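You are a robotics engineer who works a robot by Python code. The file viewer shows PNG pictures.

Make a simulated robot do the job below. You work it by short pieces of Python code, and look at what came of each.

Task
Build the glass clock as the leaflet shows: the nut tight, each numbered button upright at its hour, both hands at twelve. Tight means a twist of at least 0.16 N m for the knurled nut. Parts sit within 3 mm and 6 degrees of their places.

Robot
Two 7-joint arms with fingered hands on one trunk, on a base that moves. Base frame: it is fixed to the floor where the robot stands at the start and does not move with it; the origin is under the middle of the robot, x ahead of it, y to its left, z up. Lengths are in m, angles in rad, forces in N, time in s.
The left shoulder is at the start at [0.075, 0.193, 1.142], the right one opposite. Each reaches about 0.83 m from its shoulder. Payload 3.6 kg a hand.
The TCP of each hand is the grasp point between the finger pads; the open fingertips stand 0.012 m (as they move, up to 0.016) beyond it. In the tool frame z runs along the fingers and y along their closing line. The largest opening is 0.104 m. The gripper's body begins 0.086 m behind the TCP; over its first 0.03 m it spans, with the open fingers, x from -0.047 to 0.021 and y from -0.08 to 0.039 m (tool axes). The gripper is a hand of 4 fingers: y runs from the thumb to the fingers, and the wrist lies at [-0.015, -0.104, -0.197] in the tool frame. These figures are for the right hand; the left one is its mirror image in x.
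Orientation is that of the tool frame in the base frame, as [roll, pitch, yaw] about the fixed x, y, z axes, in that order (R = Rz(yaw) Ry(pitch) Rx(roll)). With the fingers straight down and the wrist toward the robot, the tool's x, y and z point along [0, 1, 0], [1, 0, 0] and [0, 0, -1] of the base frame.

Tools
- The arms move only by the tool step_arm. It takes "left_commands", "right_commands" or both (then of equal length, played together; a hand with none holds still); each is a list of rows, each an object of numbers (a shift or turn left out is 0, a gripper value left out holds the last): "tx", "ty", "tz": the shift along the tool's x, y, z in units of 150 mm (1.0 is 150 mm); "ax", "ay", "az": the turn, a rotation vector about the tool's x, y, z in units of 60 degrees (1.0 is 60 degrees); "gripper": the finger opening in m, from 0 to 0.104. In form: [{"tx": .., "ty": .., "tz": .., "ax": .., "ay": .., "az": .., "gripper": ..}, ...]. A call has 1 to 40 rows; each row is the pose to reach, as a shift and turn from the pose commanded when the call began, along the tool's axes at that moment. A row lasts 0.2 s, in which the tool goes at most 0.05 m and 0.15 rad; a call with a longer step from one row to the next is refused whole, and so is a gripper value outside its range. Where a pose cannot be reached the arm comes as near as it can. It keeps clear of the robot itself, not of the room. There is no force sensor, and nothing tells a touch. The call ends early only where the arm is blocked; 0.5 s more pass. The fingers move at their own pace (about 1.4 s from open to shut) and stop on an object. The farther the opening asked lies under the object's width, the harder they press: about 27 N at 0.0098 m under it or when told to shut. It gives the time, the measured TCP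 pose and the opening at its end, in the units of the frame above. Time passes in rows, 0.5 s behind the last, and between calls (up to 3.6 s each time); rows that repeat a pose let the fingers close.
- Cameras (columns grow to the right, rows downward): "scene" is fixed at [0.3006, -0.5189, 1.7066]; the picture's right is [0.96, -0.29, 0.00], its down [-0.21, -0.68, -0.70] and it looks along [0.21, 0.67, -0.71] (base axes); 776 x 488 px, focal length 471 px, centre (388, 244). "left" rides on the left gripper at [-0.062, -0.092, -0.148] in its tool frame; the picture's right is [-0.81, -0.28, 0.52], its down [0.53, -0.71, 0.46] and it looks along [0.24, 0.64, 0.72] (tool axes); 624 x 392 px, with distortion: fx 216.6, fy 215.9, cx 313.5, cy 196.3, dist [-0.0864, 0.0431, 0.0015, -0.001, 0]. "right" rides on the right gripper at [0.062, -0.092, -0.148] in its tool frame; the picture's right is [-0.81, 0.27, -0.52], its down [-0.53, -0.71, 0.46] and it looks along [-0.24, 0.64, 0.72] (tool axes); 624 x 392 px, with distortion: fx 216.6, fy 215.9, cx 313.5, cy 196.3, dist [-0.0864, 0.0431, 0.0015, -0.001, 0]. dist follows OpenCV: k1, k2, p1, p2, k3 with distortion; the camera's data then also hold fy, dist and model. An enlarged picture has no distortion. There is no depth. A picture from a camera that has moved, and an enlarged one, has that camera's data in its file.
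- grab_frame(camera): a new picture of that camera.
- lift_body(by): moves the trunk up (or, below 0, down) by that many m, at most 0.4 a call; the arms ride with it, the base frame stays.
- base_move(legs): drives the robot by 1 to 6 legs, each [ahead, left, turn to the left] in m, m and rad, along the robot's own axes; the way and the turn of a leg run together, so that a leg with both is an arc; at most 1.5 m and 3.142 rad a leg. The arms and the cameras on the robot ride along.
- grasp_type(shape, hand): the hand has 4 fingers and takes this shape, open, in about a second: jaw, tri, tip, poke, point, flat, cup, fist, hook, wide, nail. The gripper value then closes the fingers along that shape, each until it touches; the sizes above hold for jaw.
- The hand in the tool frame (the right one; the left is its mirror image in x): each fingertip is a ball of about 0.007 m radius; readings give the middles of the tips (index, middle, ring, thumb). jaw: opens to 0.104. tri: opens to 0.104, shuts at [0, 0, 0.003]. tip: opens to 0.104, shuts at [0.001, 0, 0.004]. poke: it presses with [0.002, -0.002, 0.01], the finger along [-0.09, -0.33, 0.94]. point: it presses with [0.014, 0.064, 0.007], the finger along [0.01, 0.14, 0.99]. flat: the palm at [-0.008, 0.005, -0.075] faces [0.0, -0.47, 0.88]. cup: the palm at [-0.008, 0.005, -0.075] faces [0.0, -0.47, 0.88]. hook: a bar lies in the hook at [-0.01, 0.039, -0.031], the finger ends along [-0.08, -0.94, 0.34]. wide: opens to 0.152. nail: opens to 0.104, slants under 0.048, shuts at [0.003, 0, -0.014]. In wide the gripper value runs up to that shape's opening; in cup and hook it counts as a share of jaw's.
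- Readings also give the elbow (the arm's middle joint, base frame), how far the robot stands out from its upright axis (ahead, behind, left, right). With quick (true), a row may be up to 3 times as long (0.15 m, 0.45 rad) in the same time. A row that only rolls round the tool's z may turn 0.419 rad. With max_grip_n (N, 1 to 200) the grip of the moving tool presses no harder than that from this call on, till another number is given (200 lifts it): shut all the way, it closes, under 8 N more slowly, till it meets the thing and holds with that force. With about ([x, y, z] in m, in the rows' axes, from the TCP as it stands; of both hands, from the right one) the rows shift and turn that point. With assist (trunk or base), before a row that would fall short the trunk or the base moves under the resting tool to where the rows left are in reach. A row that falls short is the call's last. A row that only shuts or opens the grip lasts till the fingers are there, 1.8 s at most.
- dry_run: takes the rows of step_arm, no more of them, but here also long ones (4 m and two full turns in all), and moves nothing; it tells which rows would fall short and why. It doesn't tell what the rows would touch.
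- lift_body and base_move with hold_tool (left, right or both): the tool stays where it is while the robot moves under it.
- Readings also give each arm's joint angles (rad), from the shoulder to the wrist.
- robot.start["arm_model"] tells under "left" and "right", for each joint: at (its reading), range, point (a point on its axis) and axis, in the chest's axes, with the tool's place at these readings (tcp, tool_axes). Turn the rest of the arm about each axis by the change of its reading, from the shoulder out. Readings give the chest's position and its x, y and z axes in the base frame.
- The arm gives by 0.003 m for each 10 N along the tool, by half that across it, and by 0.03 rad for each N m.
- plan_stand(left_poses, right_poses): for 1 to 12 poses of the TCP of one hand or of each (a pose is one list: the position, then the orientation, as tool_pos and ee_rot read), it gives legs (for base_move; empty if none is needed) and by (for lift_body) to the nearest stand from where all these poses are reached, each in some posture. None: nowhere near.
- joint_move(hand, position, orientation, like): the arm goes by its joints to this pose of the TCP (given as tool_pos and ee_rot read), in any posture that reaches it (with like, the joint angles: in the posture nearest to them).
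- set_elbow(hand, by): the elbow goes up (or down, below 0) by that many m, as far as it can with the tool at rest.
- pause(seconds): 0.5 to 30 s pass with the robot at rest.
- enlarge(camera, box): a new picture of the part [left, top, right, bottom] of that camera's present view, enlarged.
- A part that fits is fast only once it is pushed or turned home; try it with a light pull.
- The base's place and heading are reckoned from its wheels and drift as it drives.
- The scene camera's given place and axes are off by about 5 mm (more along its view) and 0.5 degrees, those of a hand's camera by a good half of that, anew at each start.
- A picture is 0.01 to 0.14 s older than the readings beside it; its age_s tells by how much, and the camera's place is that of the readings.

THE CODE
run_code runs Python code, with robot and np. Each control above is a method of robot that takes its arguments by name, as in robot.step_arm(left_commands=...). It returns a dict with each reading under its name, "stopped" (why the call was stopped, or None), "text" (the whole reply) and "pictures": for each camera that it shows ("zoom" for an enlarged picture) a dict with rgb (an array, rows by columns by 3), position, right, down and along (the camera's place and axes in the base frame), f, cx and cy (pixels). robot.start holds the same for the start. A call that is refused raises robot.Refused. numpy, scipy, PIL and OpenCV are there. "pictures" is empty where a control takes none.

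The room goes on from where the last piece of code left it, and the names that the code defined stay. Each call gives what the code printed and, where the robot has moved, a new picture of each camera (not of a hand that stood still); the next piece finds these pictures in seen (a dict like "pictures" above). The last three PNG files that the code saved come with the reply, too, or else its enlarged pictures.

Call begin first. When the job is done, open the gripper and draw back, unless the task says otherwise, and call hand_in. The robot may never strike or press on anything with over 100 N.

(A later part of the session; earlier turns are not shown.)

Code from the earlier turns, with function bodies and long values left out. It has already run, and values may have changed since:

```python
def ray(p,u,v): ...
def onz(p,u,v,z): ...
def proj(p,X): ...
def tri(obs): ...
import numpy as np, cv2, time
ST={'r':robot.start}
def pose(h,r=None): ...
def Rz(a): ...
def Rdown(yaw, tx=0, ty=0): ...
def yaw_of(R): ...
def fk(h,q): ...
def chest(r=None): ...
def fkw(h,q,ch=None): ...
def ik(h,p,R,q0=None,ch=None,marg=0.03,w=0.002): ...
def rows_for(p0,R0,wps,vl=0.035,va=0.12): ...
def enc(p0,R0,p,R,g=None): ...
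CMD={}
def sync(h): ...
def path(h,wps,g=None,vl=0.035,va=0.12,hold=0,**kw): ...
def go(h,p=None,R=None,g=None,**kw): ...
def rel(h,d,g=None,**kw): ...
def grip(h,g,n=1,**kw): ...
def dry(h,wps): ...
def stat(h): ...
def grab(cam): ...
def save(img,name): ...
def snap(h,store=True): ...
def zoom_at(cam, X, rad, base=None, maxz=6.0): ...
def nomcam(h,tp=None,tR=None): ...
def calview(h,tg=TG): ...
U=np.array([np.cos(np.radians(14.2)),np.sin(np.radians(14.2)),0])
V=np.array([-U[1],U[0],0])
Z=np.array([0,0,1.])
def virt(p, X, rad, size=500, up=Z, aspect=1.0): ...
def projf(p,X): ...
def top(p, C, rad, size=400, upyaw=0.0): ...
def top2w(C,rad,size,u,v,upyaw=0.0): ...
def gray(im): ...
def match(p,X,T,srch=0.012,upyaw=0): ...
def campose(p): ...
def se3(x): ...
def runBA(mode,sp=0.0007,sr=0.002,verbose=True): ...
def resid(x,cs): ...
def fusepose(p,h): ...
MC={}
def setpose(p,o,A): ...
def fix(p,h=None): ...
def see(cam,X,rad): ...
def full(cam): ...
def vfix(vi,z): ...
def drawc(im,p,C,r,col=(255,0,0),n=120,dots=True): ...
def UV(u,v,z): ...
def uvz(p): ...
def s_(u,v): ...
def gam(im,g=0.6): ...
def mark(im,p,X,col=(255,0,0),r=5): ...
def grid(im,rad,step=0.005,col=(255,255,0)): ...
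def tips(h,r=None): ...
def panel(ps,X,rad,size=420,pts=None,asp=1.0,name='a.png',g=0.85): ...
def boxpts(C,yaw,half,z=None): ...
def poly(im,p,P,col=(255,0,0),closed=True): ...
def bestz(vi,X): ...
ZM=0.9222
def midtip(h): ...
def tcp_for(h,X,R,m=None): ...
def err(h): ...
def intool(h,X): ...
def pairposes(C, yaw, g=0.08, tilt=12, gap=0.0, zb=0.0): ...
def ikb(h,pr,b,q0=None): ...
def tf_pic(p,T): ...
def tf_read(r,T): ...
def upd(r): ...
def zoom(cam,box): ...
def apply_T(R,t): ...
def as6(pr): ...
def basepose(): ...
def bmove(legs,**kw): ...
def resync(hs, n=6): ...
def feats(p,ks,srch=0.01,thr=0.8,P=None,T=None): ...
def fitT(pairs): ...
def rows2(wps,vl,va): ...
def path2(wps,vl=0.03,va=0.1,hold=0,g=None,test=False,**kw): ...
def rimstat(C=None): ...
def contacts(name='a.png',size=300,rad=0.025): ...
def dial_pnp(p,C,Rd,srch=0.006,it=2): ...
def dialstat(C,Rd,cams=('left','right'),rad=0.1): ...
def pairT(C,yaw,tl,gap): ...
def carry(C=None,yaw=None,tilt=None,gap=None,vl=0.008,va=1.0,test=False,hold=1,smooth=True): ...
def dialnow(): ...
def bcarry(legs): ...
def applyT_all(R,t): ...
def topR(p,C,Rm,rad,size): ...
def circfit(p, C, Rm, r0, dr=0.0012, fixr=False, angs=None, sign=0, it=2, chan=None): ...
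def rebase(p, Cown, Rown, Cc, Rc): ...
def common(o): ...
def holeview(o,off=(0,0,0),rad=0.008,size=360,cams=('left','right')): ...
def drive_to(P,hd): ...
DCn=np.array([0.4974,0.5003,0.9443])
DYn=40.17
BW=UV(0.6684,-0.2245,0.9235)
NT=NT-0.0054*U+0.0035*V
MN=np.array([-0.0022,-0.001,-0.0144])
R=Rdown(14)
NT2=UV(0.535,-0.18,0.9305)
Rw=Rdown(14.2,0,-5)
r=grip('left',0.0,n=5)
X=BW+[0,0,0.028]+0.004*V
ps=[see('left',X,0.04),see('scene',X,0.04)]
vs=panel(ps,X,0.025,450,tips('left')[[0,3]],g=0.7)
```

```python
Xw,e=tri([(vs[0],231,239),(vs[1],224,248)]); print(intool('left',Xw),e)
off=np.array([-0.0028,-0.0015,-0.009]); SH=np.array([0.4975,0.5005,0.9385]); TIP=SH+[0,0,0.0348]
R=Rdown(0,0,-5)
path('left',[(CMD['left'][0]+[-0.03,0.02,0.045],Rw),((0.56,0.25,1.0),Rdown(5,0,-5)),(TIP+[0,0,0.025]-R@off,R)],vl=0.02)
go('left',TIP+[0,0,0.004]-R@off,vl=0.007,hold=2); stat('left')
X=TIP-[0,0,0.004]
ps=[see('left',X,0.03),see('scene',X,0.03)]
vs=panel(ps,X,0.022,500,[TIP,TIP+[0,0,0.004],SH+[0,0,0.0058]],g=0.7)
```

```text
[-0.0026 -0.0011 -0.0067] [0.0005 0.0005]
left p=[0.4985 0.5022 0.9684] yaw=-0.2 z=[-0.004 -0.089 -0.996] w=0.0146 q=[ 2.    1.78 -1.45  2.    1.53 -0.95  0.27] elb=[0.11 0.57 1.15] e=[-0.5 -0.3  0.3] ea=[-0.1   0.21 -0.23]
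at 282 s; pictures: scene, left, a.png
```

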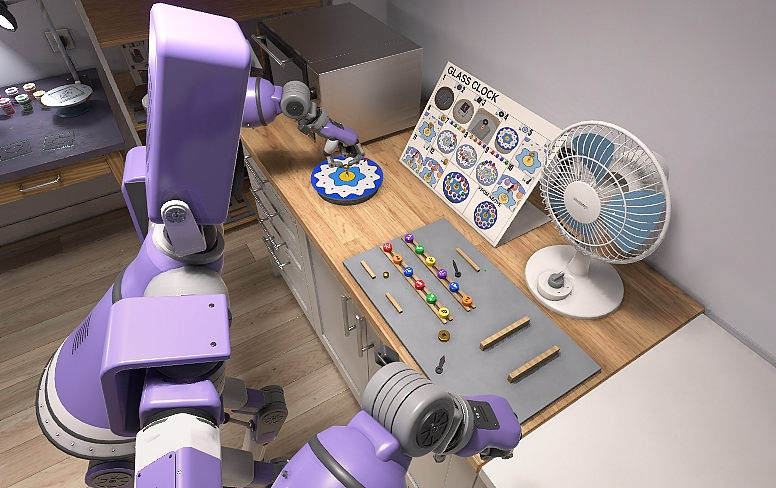

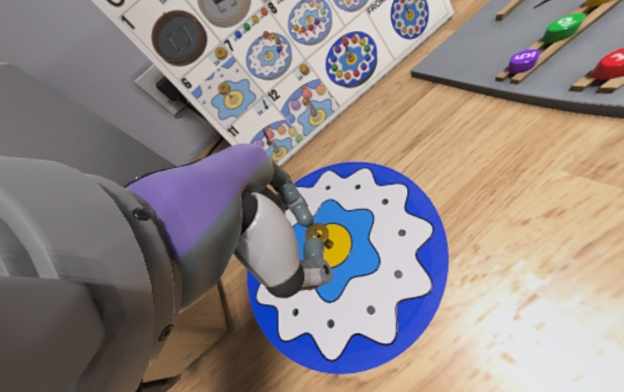

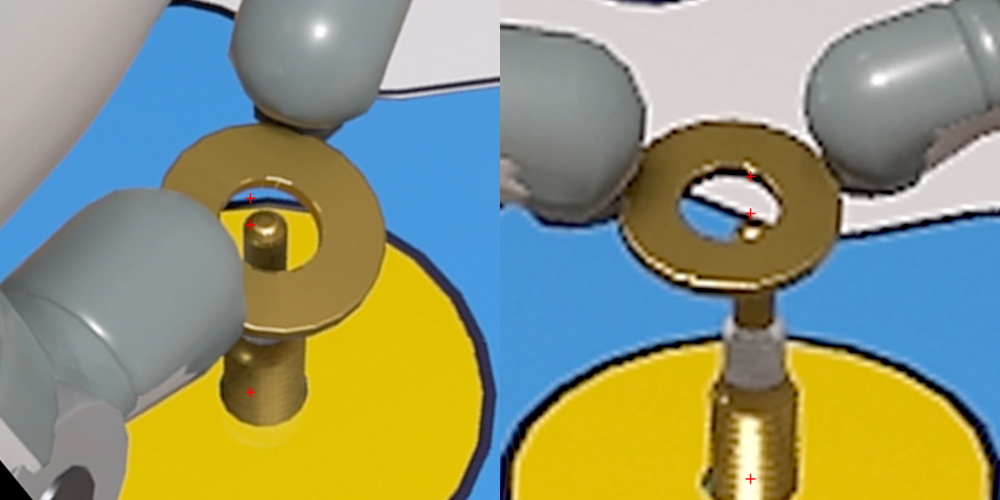

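```python
def shiftcam(p,X,uv):
    # shift the camera so that the world point X shows at uv
    o_,d_=ray(p,*uv); t=(X-o_)@d_; q=dict(p); q['position']=p['position']+X-(o_+t*d_); return q
L=shiftcam(vs[0],SH+[0,0,0.0058],(264,391)); S=vs[1]
print('tip',tri([(L,265,224),(S,252,222)])[0]-TIP)
Xw,e=tri([(L,271,226),(S,231,201)]); print(Xw-TIP,e)
off=intool('left',Xw); print(off)
R=Rdown(0,0,-11)
go('left',TIP+[0,0,0.002]-R@off,R,va=0.04,hold=1)
go('left',TIP+[0,0,-0.009]-R@off,R,vl=0.003,hold=1)
X=TIP-[0,0,0.012]
ps=[see('left',X,0.03),see('scene',X,0.03)]
vs=panel(ps,X,0.022,450,[TIP,TIP+[0,0,-0.009],SH+[0,0,0.0058]],g=0.7)
```

```text
tip [ 0.0004  0.0003 -0.0011]
[-0.0018 -0.0014  0.0026] [0.0002 0.0002]
[-0.004  -0.0033 -0.0075]
at 285 s; pictures: scene, left, a.png
```

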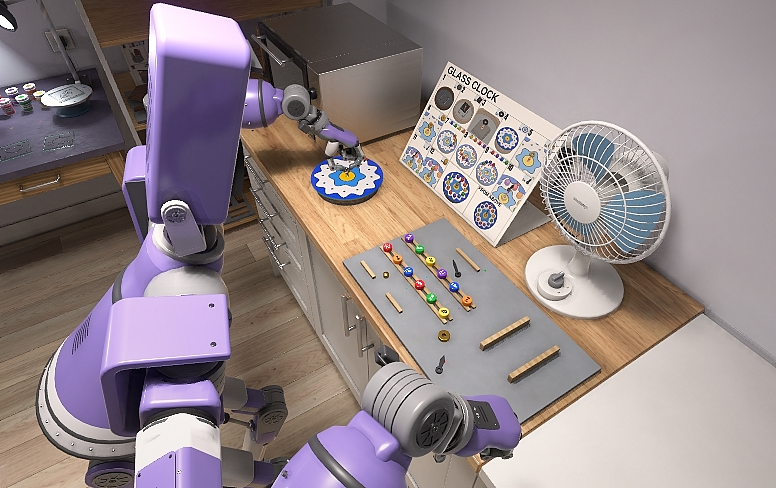

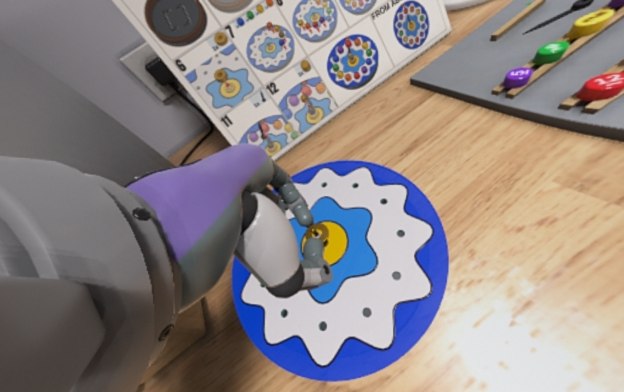

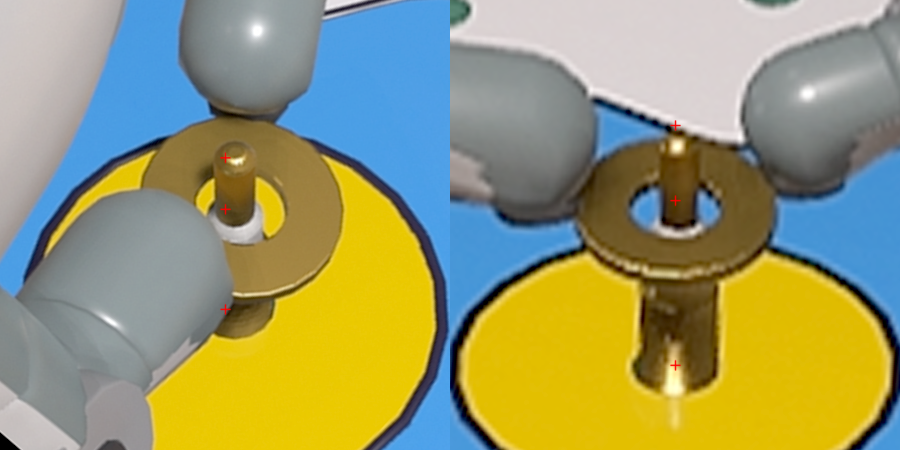

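```python
rel('left',[0.0007,0.001,0])
rel('left',[0,0,-0.014],vl=0.002,hold=1); print(*err('left'),ST['r']['left_grip_width'])
X=TIP-[0,0,0.018]
ps=[see('left',X,0.03),see('scene',X,0.03)]
vs=panel(ps,X,0.022,450,[TIP,TIP+[0,0,-0.023],SH+[0,0,0.0058]],g=0.7)
```

```text
[-0.2622  0.9252 -0.0453] [-0.0582  0.202   0.0372] 0.0146
at 287 s; pictures: scene, left, a.png
```

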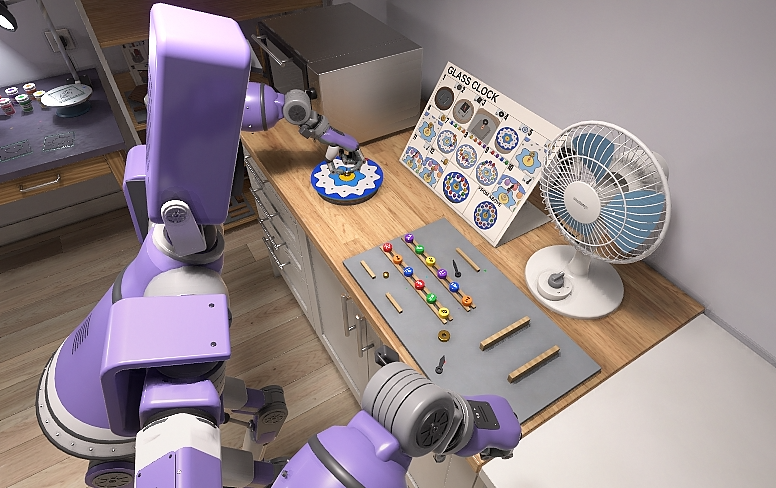

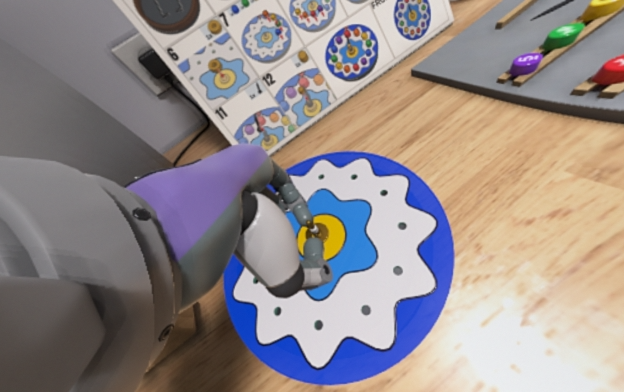

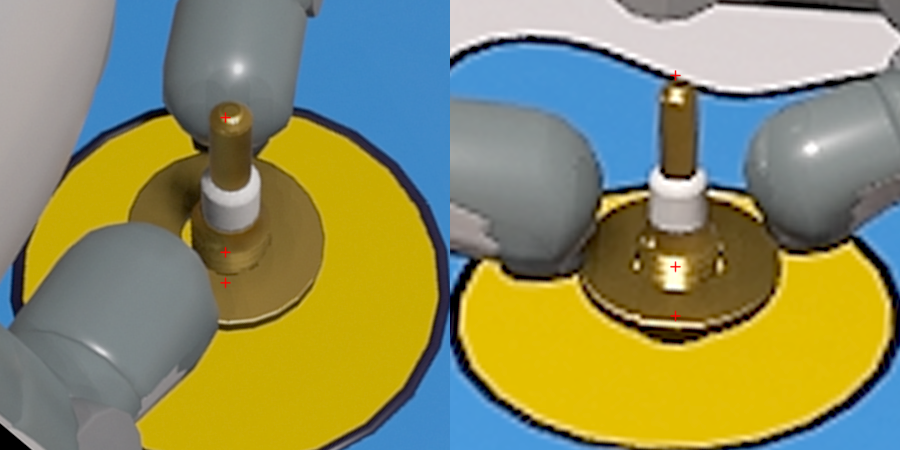

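```python
rel('left',[0,0,-0.003],vl=0.002,hold=1); print(*err('left'))
grip('left',0.034,n=3); rel('left',[0,0,0.05],vl=0.01,hold=1)
X=TIP-[0,0,0.018]
ps=[see('left',X,0.03),see('scene',X,0.03)]
vs=panel(ps,X,0.022,400,[TIP,SH+[0,0,0.007]],g=0.7)
R=Rdown(14)
path('left',[((0.53,0.3,1.0),Rdown(5)),(tcp_for('left',[NT2[0],NT2[1],ZM+0.07],R,MN),R),(tcp_for('left',[NT2[0],NT2[1],ZM+0.04],R,MN),R)],hold=2)
pl=see('left',NT2,0.03); psn=see('scene',NT2,0.03)
save(np.hstack([grid(gam(top(p,NT2,0.02,400,14.2),0.7),0.02) for p in (pl,psn)]),'b.png')
```

```text
[-1.463   0.0262  0.5547] [-0.0583  0.2582  0.0262]
at 295 s; pictures: scene, left, a.png, b.png
```

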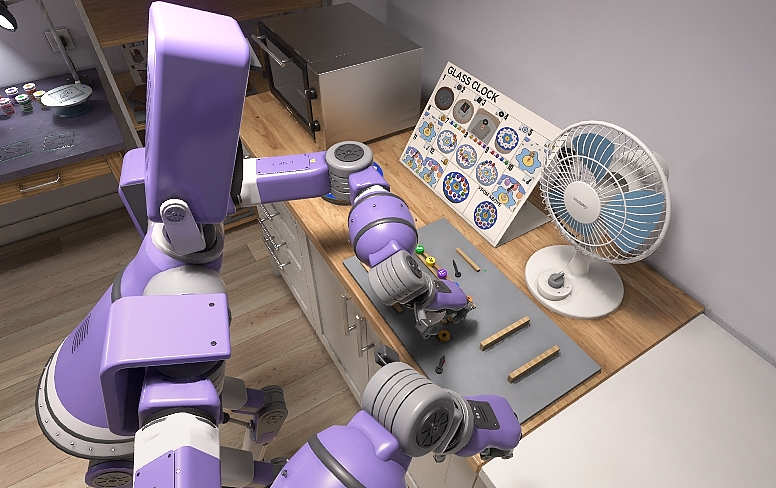

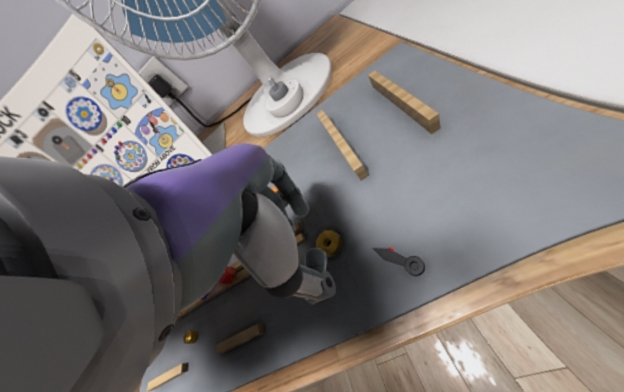

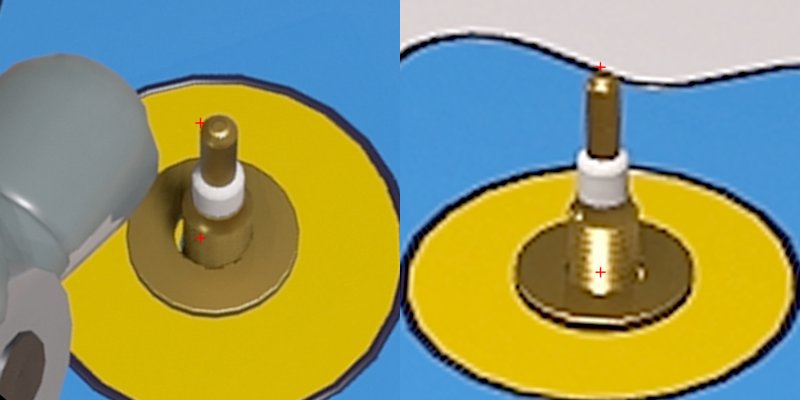

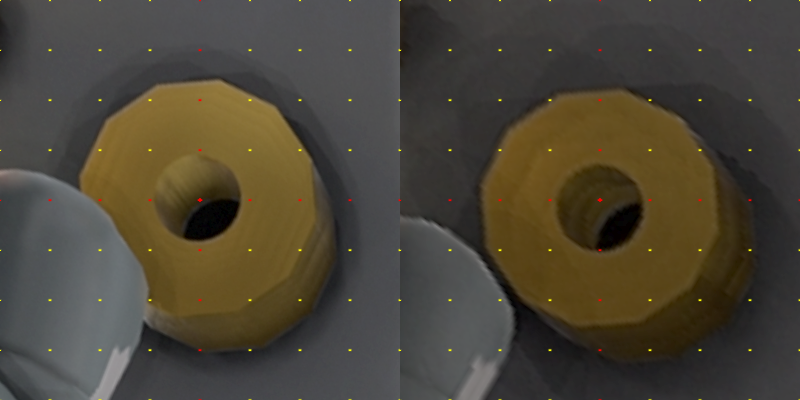

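```python
R=Rdown(17)
go('left',tcp_for('left',[NT2[0],NT2[1],ZM+0.014],R,MN),R,vl=0.01,hold=1)
go('left',tcp_for('left',[NT2[0],NT2[1],ZM+0.0055],R,MN),vl=0.003,hold=1); print(*err('left'))
r=grip('left',0.0,max_grip_n=6); r=grip('left',0.0,n=5); print(r['left_grip_width'],r['left_fingertips'],*err('left'))
rel('left',[0,0,0.008],vl=0.004,hold=1); print(ST['r']['left_grip_width'])
rel('left',[0,0,0.03],vl=0.008); print(ST['r']['left_grip_width'],ST['r']['left_fingertips'])
if ST['r']['left_grip_width']>0.015:
    off=np.array([-0.003,-0.001,-0.016]); R=Rdown(0)   # middle of the nut's top face
    path('left',[((0.53,0.1,0.99),Rdown(10)),((0.51,0.35,1.0),Rdown(5)),(TIP+[0,0,0.03]-R@off,R)],vl=0.02)
    go('left',TIP+[0,0,0.011]-R@off,vl=0.007,hold=2); stat('left')
    o=dialstat(DCn,Rz(DYn),cams=('left',))
    X=TIP-[0,0,0.002]
    ps=[see('left',X,0.03),see('scene',X,0.03)]
    ps[0]=rebase(ps[0],*o['left'][:2],DCn,Rz(DYn))
    vs=panel(ps,X,0.024,500,[TIP,TIP+[0,0,0.011],SH+[0,0,0.007]],g=0.7)
```

```text
[1.2898 0.2708 1.3   ] [-0.0647  0.0156  0.208 ]
0.0181 [[-0.0024, 0.0159, -0.0144], [0.0081, -0.0038, -0.0547], [0.0244, -0.0066, -0.0641], [-0.0032, -0.0167, -0.0151]] [1.1896 0.0709 1.4   ] [-0.0647  0.0156  0.208 ]
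0.0173
0.0174 [[-0.0024, 0.0152, -0.0126], [0.0083, -0.003, -0.0587], [0.0251, -0.0043, -0.0657], [-0.0021, -0.0173, -0.0153]]
left p=[0.4988 0.5041 0.9686] yaw=0.1 z=[-0.002  0.002 -1.   ] w=0.018 q=[ 2.11  1.77 -1.54  2.05  1.39 -1.01  0.34] elb=[0.11 0.57 1.15] e=[0.3 0.6 0.3] ea=[0.11 0.09 0.13]
left dial [0.4984 0.4994 0.9448] tilt/yaw [ 0.06 -0.36 40.3 ] n 11 0.027
at 309 s; pictures: scene, left, a.png
```

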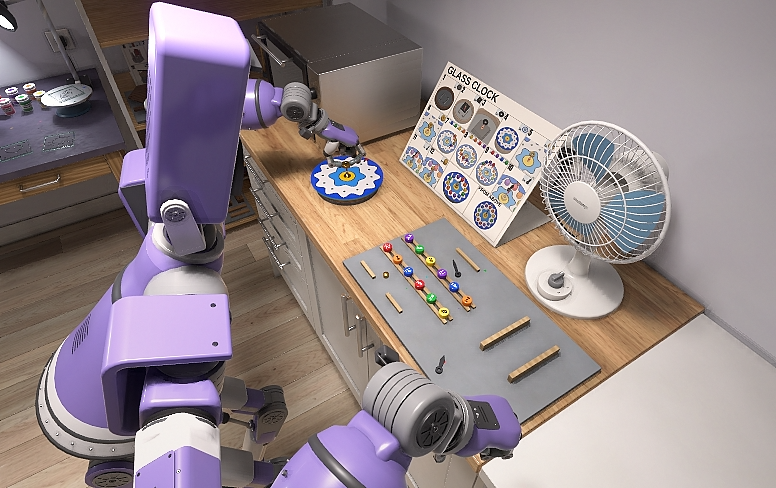

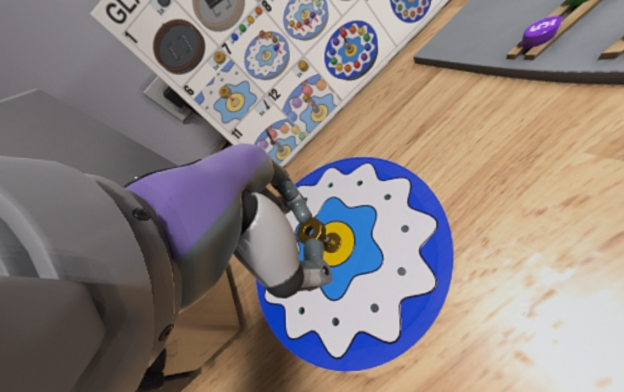

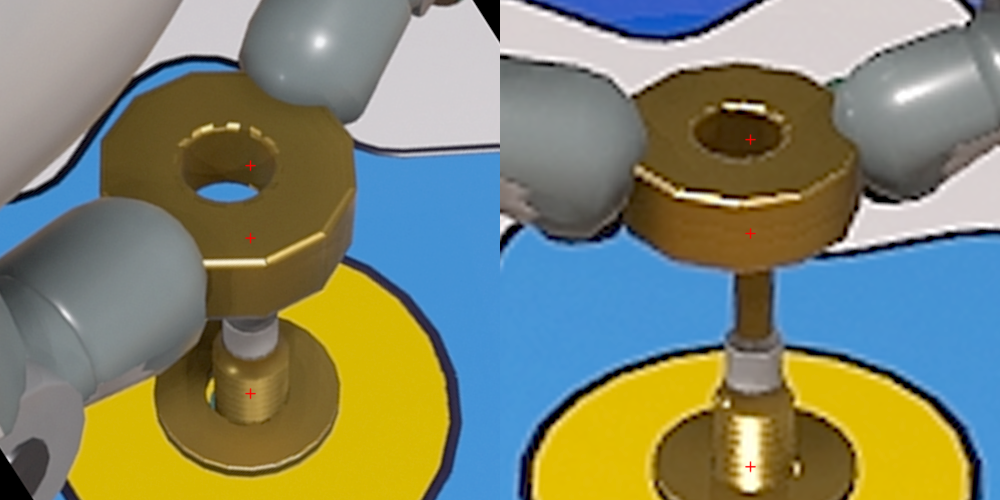

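```python
Xw,e=tri([(vs[0],229,164),(vs[1],240,134)]); print(Xw-TIP,e)
# shaft axis from its columns in both views
def axis_from(cols,z):
    A=[];b=[]
    for v,(u,w) in cols:
        o_,d_=ray(v,u,w); n=np.cross(d_,Z); n/=np.linalg.norm(n); A.append(n[:2]); b.append(n@o_)
    return np.r_[np.linalg.lstsq(np.array(A),np.array(b),rcond=None)[0],z]
AX=axis_from([(vs[0],(251,335)),(vs[1],(253.5,360))],Xw[2]); print(AX-TIP)
rel('left',AX-Xw,hold=1)
rel('left',[0,0,-0.018],vl=0.003,hold=1); print(*err('left'),ST['r']['left_grip_width'])
X=TIP-[0,0,0.012]
def cviews(X,rad=0.03):
    o=dialstat(DCn,Rz(DYn),cams=('left',))
    ps=[see('left',X,rad),see('scene',X,rad)]
    if 'left' in o: ps[0]=rebase(ps[0],*o['left'][:2],DCn,Rz(DYn))
    return ps
vs=panel(cviews(X),X,0.024,500,[TIP,TIP+[0,0,-0.007],SH+[0,0,0.007]],g=0.7)
```

```text
[-0.0006  0.0019  0.0104] [0.0001 0.0001]
[0.0004 0.0001 0.0104]
[-0.1427 -0.1329  0.7   ] [0.1145 0.0914 0.1339] 0.018
left dial [0.498  0.4994 0.9448] tilt/yaw [ 0.07 -0.39 40.37] n 12 0.046
at 311 s; pictures: scene, left, a.png
```

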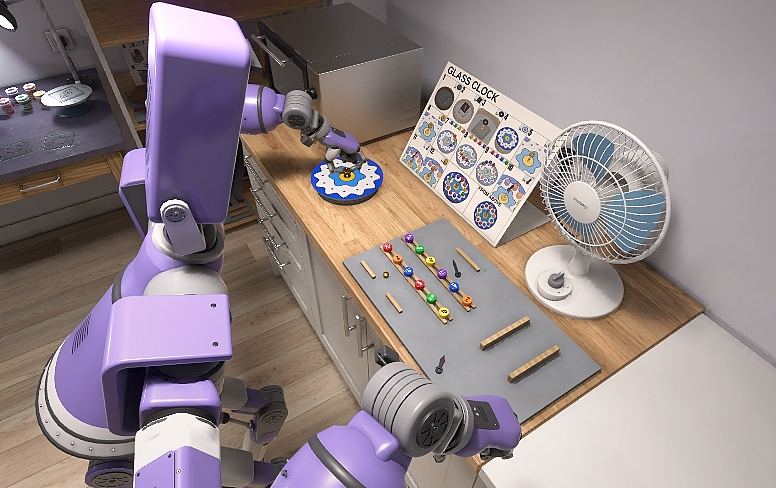

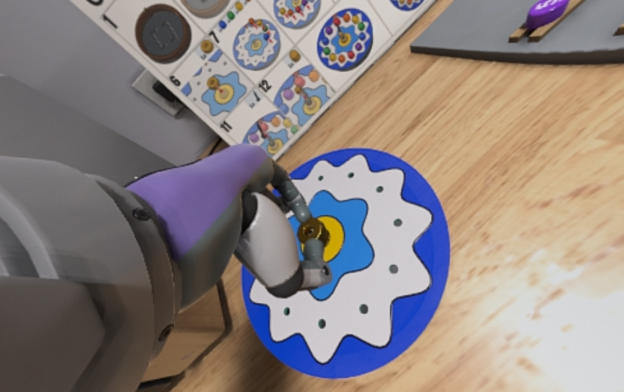

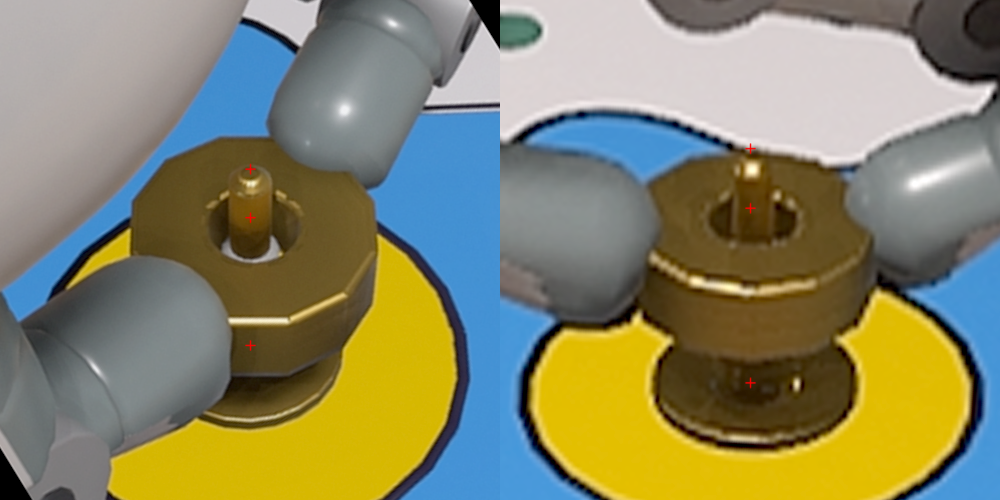

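```python
rel('left',-0.0003*vs[0]['right'])
for i in range(6):
    rel('left',[0,0,-0.001],hold=1); print(i,CMD['left'][0].round(4),pose('left')[0].round(4),err('left')[1],ST['r']['left_grip_width'],ST['r']['left_fingertips'][0],ST['r']['left_fingertips'][3])
vs=panel(cviews(X),X,0.024,500,[TIP,TIP+[0,0,-0.014],SH+[0,0,0.007]],g=0.7)
```

```text
0 [0.4993 0.5019 0.9493] [0.4974 0.5022 0.9493] [0.1145 0.0914 0.1339] 0.018 [-0.003, 0.0161, -0.0134] [-0.0021, -0.0173, -0.0153]
1 [0.4993 0.5019 0.9483] [0.4973 0.5023 0.9492] [0.1145 0.0914 0.1339] 0.018 [-0.003, 0.0161, -0.0134] [-0.0021, -0.0173, -0.0153]
2 [0.4993 0.5019 0.9473] [0.4977 0.5025 0.9483] [0.1144 0.0915 0.2485] 0.018 [-0.003, 0.0161, -0.0134] [-0.0021, -0.0173, -0.0153]
3 [0.4993 0.5019 0.9463] [0.499  0.5026 0.947 ] [0.1144 0.0915 0.2485] 0.018 [-0.003, 0.0161, -0.0134] [-0.0021, -0.0173, -0.0153]
4 [0.4993 0.5019 0.9453] [0.4991 0.502  0.9459] [0.1145 0.0914 0.1339] 0.018 [-0.003, 0.0161, -0.0134] [-0.0021, -0.0173, -0.0153]
5 [0.4993 0.5019 0.9443] [0.4986 0.5023 0.9445] [0.1145 0.0914 0.1339] 0.018 [-0.003, 0.0161, -0.0134] [-0.0021, -0.0173, -0.0153]
left dial [0.4982 0.4995 0.9444] tilt/yaw [ 0.04 -0.24 40.4 ] n 12 0.037
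at 314 s; pictures: scene, left, a.png
```

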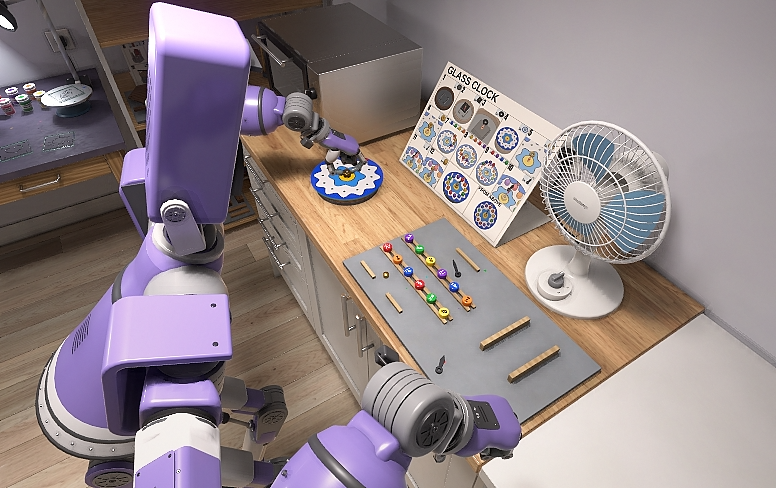

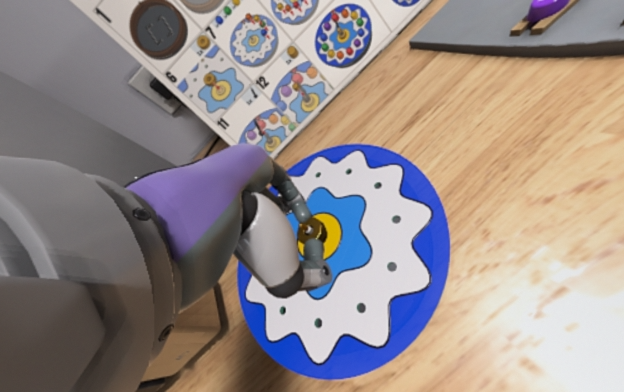

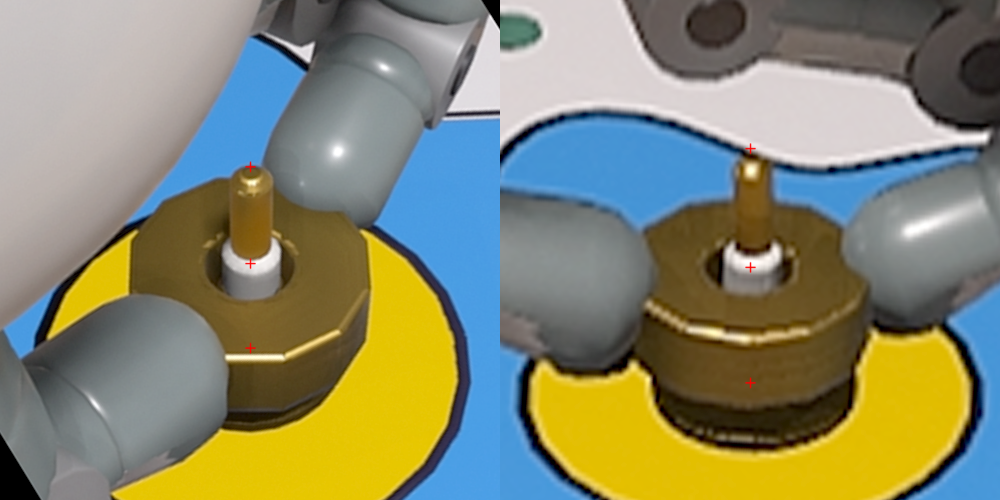

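```python
for i in range(5):
    rel('left',[0,0,-0.001],hold=1); print(i,CMD['left'][0].round(4),pose('left')[0].round(4),err('left')[1],ST['r']['left_grip_width'],ST['r']['left_fingertips'][0],ST['r']['left_fingertips'][3])
    if pose('left')[0][2]-CMD['left'][0][2]>0.002: break
vs=panel(cviews(X),X,0.024,500,[TIP,TIP+[0,0,-0.019],SH+[0,0,0.007]],g=0.7)
```

```text
0 [0.4993 0.5019 0.9433] [0.4985 0.5026 0.9427] [0.1145 0.0914 0.1339] 0.018 [-0.003, 0.0161, -0.0134] [-0.0021, -0.0173, -0.0153]
1 [0.4993 0.5019 0.9423] [0.4985 0.5026 0.9426] [0.1145 0.0914 0.1339] 0.018 [-0.003, 0.0161, -0.0134] [-0.0021, -0.0173, -0.0153]
2 [0.4993 0.5019 0.9413] [0.4992 0.5021 0.9412] [0.1145 0.0914 0.1339] 0.018 [-0.003, 0.0161, -0.0134] [-0.0021, -0.0173, -0.0153]
3 [0.4993 0.5019 0.9403] [0.4991 0.5023 0.9407] [0.1146 0.0341 0.1339] 0.018 [-0.003, 0.0161, -0.0134] [-0.0021, -0.0173, -0.0153]
4 [0.4993 0.5019 0.9393] [0.4992 0.5023 0.9405] [0.1145 0.0342 0.2485] 0.0182 [-0.003, 0.0161, -0.0134] [-0.0021, -0.0173, -0.0153]
left dial [0.4978 0.4997 0.9452] tilt/yaw [ 0.06 -0.31 40.29] n 12 0.037
at 317 s; pictures: scene, left, a.png
```

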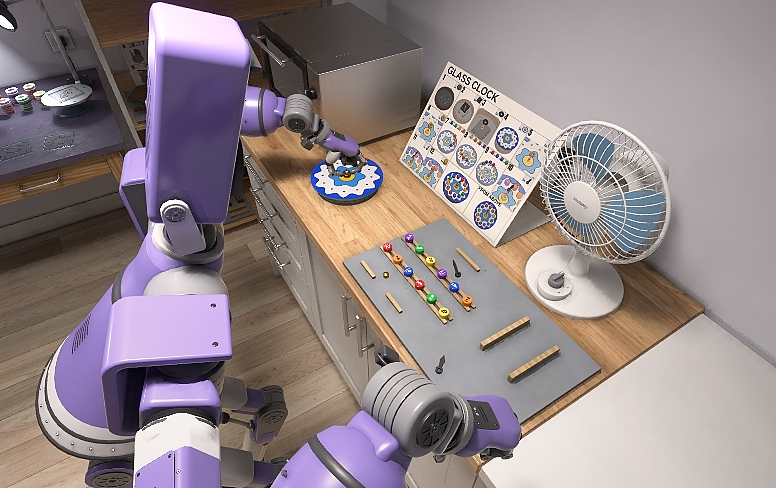

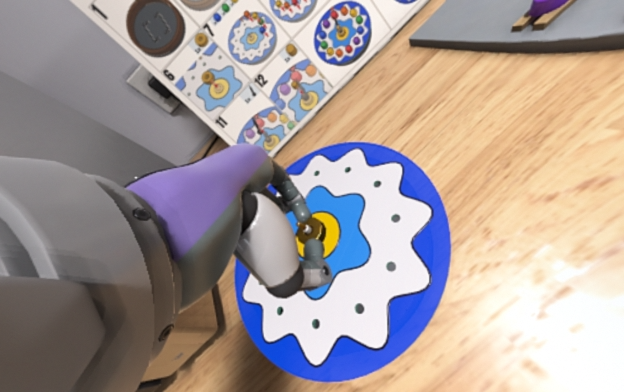

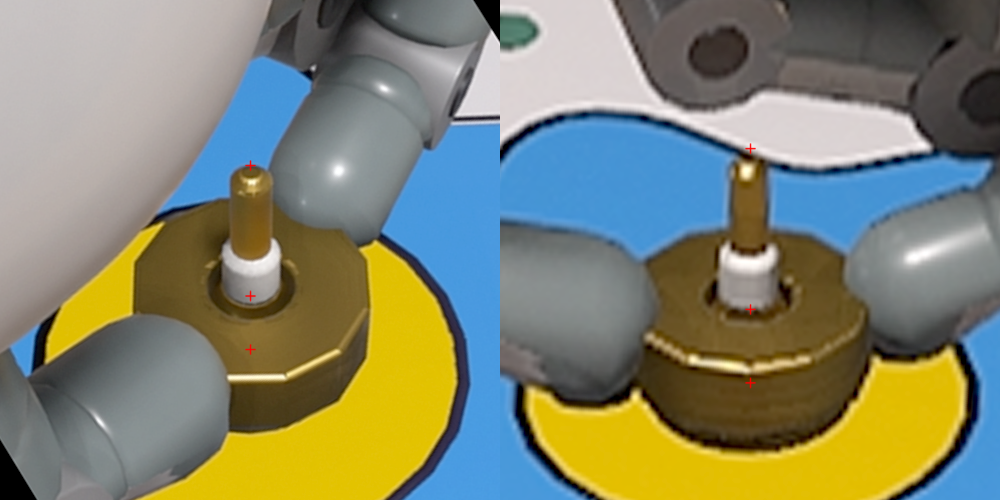

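```python
AXW=np.array([0.4975,0.5004,0.0]); AXH=np.array([0.4984,0.4996,0.0]); MN2=np.array([-0.0025,-0.0008,-0.0143])
def nutfit(p,z0=0.955,dz=0.003):
    # 12-gon top edge: search angle, height; returns flat-normal heading mod 30
    img=cv2.GaussianBlur(p['rgb'].astype(np.float32),(0,0),0.7); best=(-1,)
    t=np.linspace(-0.8,0.8,7)
    def score(phi,z,ap,c):
        a=np.radians(phi+30*np.arange(12)); n=np.c_[np.cos(a),np.sin(a),0*a]; e=np.c_[-np.sin(a),np.cos(a),0*a]
        P=(c+[0,0,z])+ap*n[:,None]+(t[None,:,None]*ap*0.268)*e[:,None]
        S=[]
        for d in (-0.0002,0.0002):
            m=projf(p,(P+d*n[:,None]).reshape(-1,3)).reshape(12,7,2).astype(np.float32); S.append(cv2.remap(img,m[...,0],m[...,1],cv2.INTER_LINEAR))
        return np.sqrt(np.linalg.norm(S[0]-S[1],axis=2)).mean()
    for z in z0+np.arange(-dz,dz+1e-6,0.0003):
        for phi in np.arange(0,30,2.5):
            s=score(phi,z,0.0115,AXW)
            if s>best[0]: best=(s,phi,z)
    from scipy.optimize import minimize
    r=minimize(lambda x:-score(x[0],x[1]/1000,0.0115,AXW+[x[2]/1000,x[3]/1000,0]),[best[1],best[2]*1000,0,0],method='Nelder-Mead',options=dict(initial_simplex=np.array([best[1],best[2]*1000,0,0])+np.vstack([np.zeros(4),np.diag([2,.2,.2,.2])]),xatol=0.02,fatol=1e-3))
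    return r.x[0]%30,r.x[1]/1000,r.x[2:]
def nutlook(z0=0.955,show=True):
    p=see('left',DCn,0.1); r=dial_pnp(p,DCn,Rz(DYn)); q=see('left',np.r_[AXW[:2],z0],0.02)
    q=rebase(q,r[0],r[1],DCn,Rz(DYn)); o_,A=campose(q); Rt=A@MC['left'][1].T
    phi,z,c=nutfit(q,z0); t=np.array(ST['r']['left_fingertips'])[[0,3]]*1000
    print(f"cmd yaw {yaw_of(CMD['left'][1]):.2f} seen yaw {yaw_of(Rt):.2f} (d {yaw_of(Rt)-yaw_of(CMD['left'][1]):.2f}) nut {phi:.1f} z {z:.4f} c {c.round(1)} w {ST['r']['left_grip_width']} tips {t.ravel().round(1)} dial {r[0].round(4)} n{r[2]}")
    im=gam(top(q,np.r_[AXW[:2],z],0.02,300,0),0.7); return im
def nutpose(yaw,zb):
    R=Rdown(yaw); return (np.r_[AXH[:2],zb]-R@MN2,R)
def twist(y1,zb0,zb1=None,step=6.0,hold=1,**kw):
    y0=yaw_of(CMD['left'][1]); n=max(1,int(np.ceil(abs(y1-y0)/step))); zb1=zb0 if zb1 is None else zb1
    return path('left',[nutpose(y0+(y1-y0)*k/n,zb0+(zb1-zb0)*k/n) for k in range(1,n+1)],va=0.145,hold=hold,**kw)
ims=[nutlook()]
zb=(CMD['left'][0]+CMD['left'][1]@MN2)[2]; print(zb)
twist(-15,zb,step=3); ims.append(nutlook())
grip('left',0.036,n=3); ims.append(nutlook())
print(dry('left',[nutpose(y,0.953) for y in range(0,106,15)])[:200])
save(np.hstack(ims),'a.png')
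```

```text
cmd yaw 0.00 seen yaw 0.14 (d 0.14) nut 2.7 z 0.9570 c [-0.6 -0.4] w 0.0182 tips [ -3.   16.1 -13.4  -2.1 -17.3 -15.3] dial [0.4978 0.4997 0.9452] n12
0.9536
cmd yaw -15.00 seen yaw -15.16 (d -0.16) nut 21.5 z 0.9569 c [-0.6 -0.3] w 0.0184 tips [ -3.   16.1 -13.4  -3.6 -17.  -15.5] dial [0.4973 0.4994 0.9444] n11
cmd yaw -15.00 seen yaw -15.27 (d -0.27) nut 20.8 z 0.9569 c [-0.6 -0.2] w 0.0366 tips [ -2.3  25.2 -14.5  -2.1 -26.  -14.2] dial [0.4981 0.4994 0.9447] n10
every row is in reach
left fingertips at the last pose, as now bent (base frame): [[0.493, 0.526, 0.953], [0.49, 0.495, 0.987], [0.475, 0.488, 0.995], [0.506, 0.477, 0.954]]
at 320 s; pictures: scene, left, a.png
```

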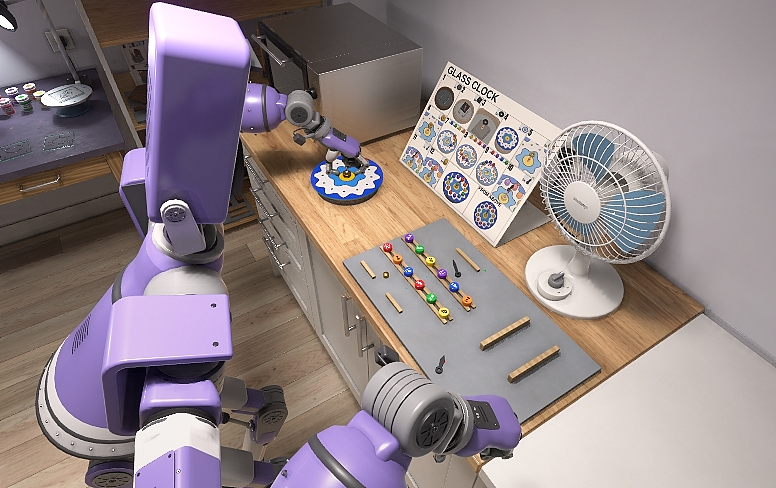

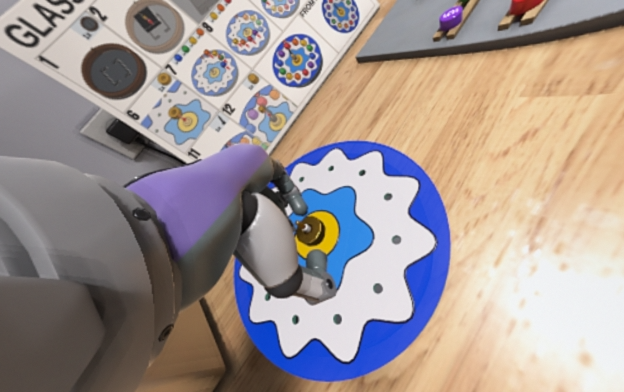

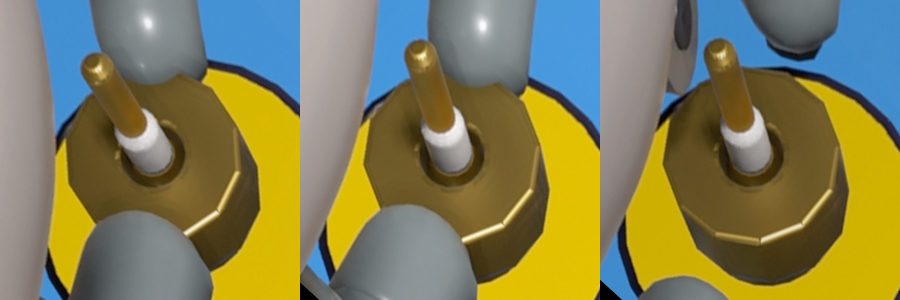

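```python
ZB=0.9528
twist(111,ZB,step=8); stat('left'); ims=[nutlook()]
r=grip('left',0.0,max_grip_n=8); grip('left',0.0,n=3); ims.append(nutlook())
for y in (96,51,-9):
    twist(y,ZB,step=5); ims.append(nutlook())
save(np.hstack([cv2.resize(i,(240,240)) for i in ims]),'a.png')
```

```text
left p=[0.496  0.4991 0.9396] yaw=111.2 z=[-0.005  0.002 -1.   ] w=0.0364 q=[ 2.25  1.23 -1.82  1.88  1.23 -2.01  2.52] elb=[0.27 0.54 1.16] e=[ 0.2 -0.4  1.1] ea=[0.11 0.29 0.24]
cmd yaw 111.00 seen yaw 111.31 (d 0.31) nut 20.4 z 0.9570 c [ 1.  -0.7] w 0.0364 tips [ -2.3  25.2 -14.5  -2.1 -26.  -14.2] dial [0.4977 0.4989 0.9451] n9
cmd yaw 111.00 seen yaw 111.16 (d 0.16) nut 20.0 z 0.9570 c [ 1.1 -0.3] w 0.0159 tips [ -2.3  15.2 -14.4  -2.8 -18.2 -14.5] dial [0.4977 0.4988 0.9451] n10
cmd yaw 96.00 seen yaw 96.02 (d 0.02) nut 14.8 z 0.9574 c [ 1.1 -0.6] w 0.0158 tips [ -2.9  14.9 -12.5  -3.7 -16.5 -15.1] dial [0.4968 0.4984 0.9452] n9
cmd yaw 51.00 seen yaw 51.25 (d 0.25) nut 21.3 z 0.9566 c [ 0.2 -0.7] w 0.0156 tips [ -2.9  14.9 -12.5  -2.7 -17.9 -14.1] dial [0.497  0.4991 0.944 ] n10
cmd yaw -9.00 seen yaw -9.12 (d -0.12) nut 20.1 z 0.9565 c [-0.5 -0.1] w 0.0156 tips [ -2.9  14.9 -12.5  -2.9 -16.9 -14.5] dial [0.4974 0.4998 0.9442] n11
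at 332 s; pictures: scene, left, a.png
```

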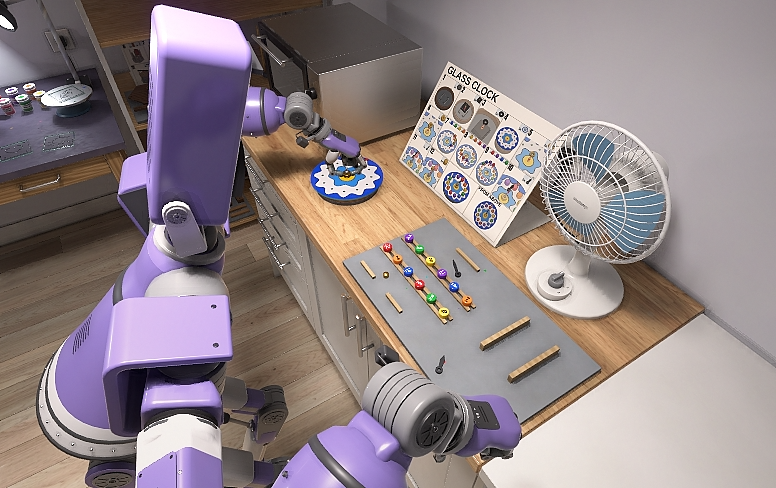

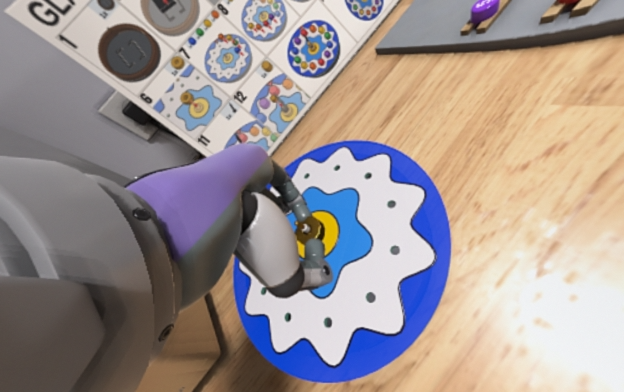

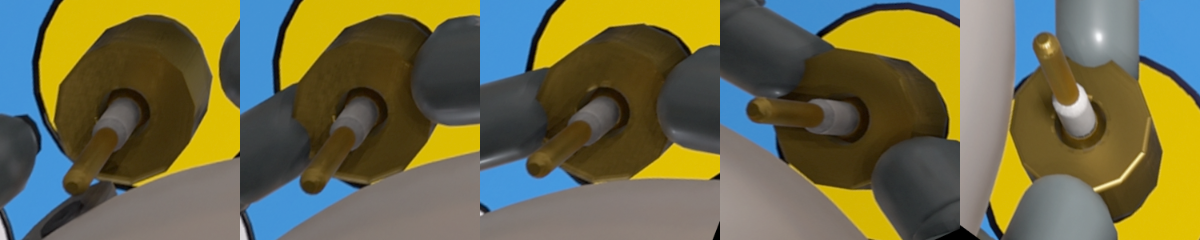

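```python
def scn(rad=0.018,size=400):
    X=np.r_[AXW[:2],0.957]; v=virt(see('scene',X,0.02),X,rad,size); im=gam(v['rgb'],0.7)
    mark(im,v,[np.r_[AXW[:2],z] for z in (0.9443,0.9538,0.9733)]); return im
grip('left',0.036,n=3); s0=scn(); nutlook()
twist(108,ZB,step=8)
r=grip('left',0.0,max_grip_n=8); grip('left',0.0,n=3); nutlook()
for y in (98,88,78,48,18,8,-2,-12):
    twist(y,ZB-0.0002,step=5); nutlook()
grip('left',0.036,n=3); s1=scn(); nutlook()
save(np.hstack([s0,s1]),'a.png')
```

```text
cmd yaw -9.00 seen yaw -9.12 (d -0.12) nut 19.6 z 0.9567 c [-0.6 -0. ] w 0.0364 tips [ -1.3  25.1 -13.7  -2.  -25.7 -15.3] dial [0.4974 0.4997 0.9441] n10
cmd yaw 108.00 seen yaw 108.04 (d 0.04) nut 22.9 z 0.9571 c [ 1.3 -0.6] w 0.018 tips [ -2.5  15.4 -13.4  -2.7 -18.4 -14.8] dial [0.4971 0.5003 0.944 ] n12
cmd yaw 98.00 seen yaw 98.04 (d 0.04) nut 17.2 z 0.9581 c [ 1.7 -1.5] w 0.0176 tips [ -2.4  14.5 -13.9  -3.1 -17.6 -14.5] dial [0.4978 0.4998 0.9444] n10
cmd yaw 88.00 seen yaw 88.07 (d 0.07) nut 9.7 z 0.9561 c [ 0.4 -0.1] w 0.0172 tips [ -2.4  14.5 -13.9  -3.1 -17.6 -14.5] dial [0.4979 0.4989 0.9457] n10
cmd yaw 78.00 seen yaw 78.23 (d 0.23) nut 29.2 z 0.9587 c [ 1.4 -2.5] w 0.0172 tips [ -2.4  14.5 -13.9  -3.1 -17.6 -14.5] dial [0.4976 0.499  0.9449] n11
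cmd yaw 48.00 seen yaw 48.11 (d 0.11) nut 29.4 z 0.9578 c [-0.2 -1.6] w 0.0168 tips [ -2.4  14.5 -13.9  -1.6 -16.7 -15.7] dial [0.4977 0.4997 0.9447] n11
cmd yaw 18.00 seen yaw 18.70 (d 0.70) nut 4.5 z 0.9561 c [-0.4 -0. ] w 0.0168 tips [ -2.8  15.9 -14.3  -1.6 -16.7 -15.7] dial [0.4988 0.4995 0.9447] n11
cmd yaw 8.00 seen yaw 8.64 (d 0.64) nut 5.7 z 0.9564 c [-0.2  0. ] w 0.0168 tips [ -3.3  14.7 -14.4  -1.6 -16.7 -15.7] dial [0.4976 0.4997 0.9443] n12
cmd yaw -2.00 seen yaw -1.55 (d 0.45) nut 25.4 z 0.9563 c [-0.2  0.1] w 0.0168 tips [ -3.1  16.6 -13.9  -1.7 -17.  -16.2] dial [0.4986 0.4986 0.9447] n12
cmd yaw -12.00 seen yaw -11.52 (d 0.48) nut 13.2 z 0.9562 c [-0.7  0.4] w 0.0168 tips [ -3.1  16.6 -13.9  -1.7 -17.  -16.2] dial [0.4982 0.4988 0.945 ] n11
cmd yaw -12.00 seen yaw -11.48 (d 0.52) nut 16.5 z 0.9561 c [-0.6  0.4] w 0.0355 tips [ -3.3  25.7 -13.5  -2.3 -26.1 -15.3] dial [0.4983 0.4988 0.945 ] n10
at 351 s; pictures: scene, left, a.png
```

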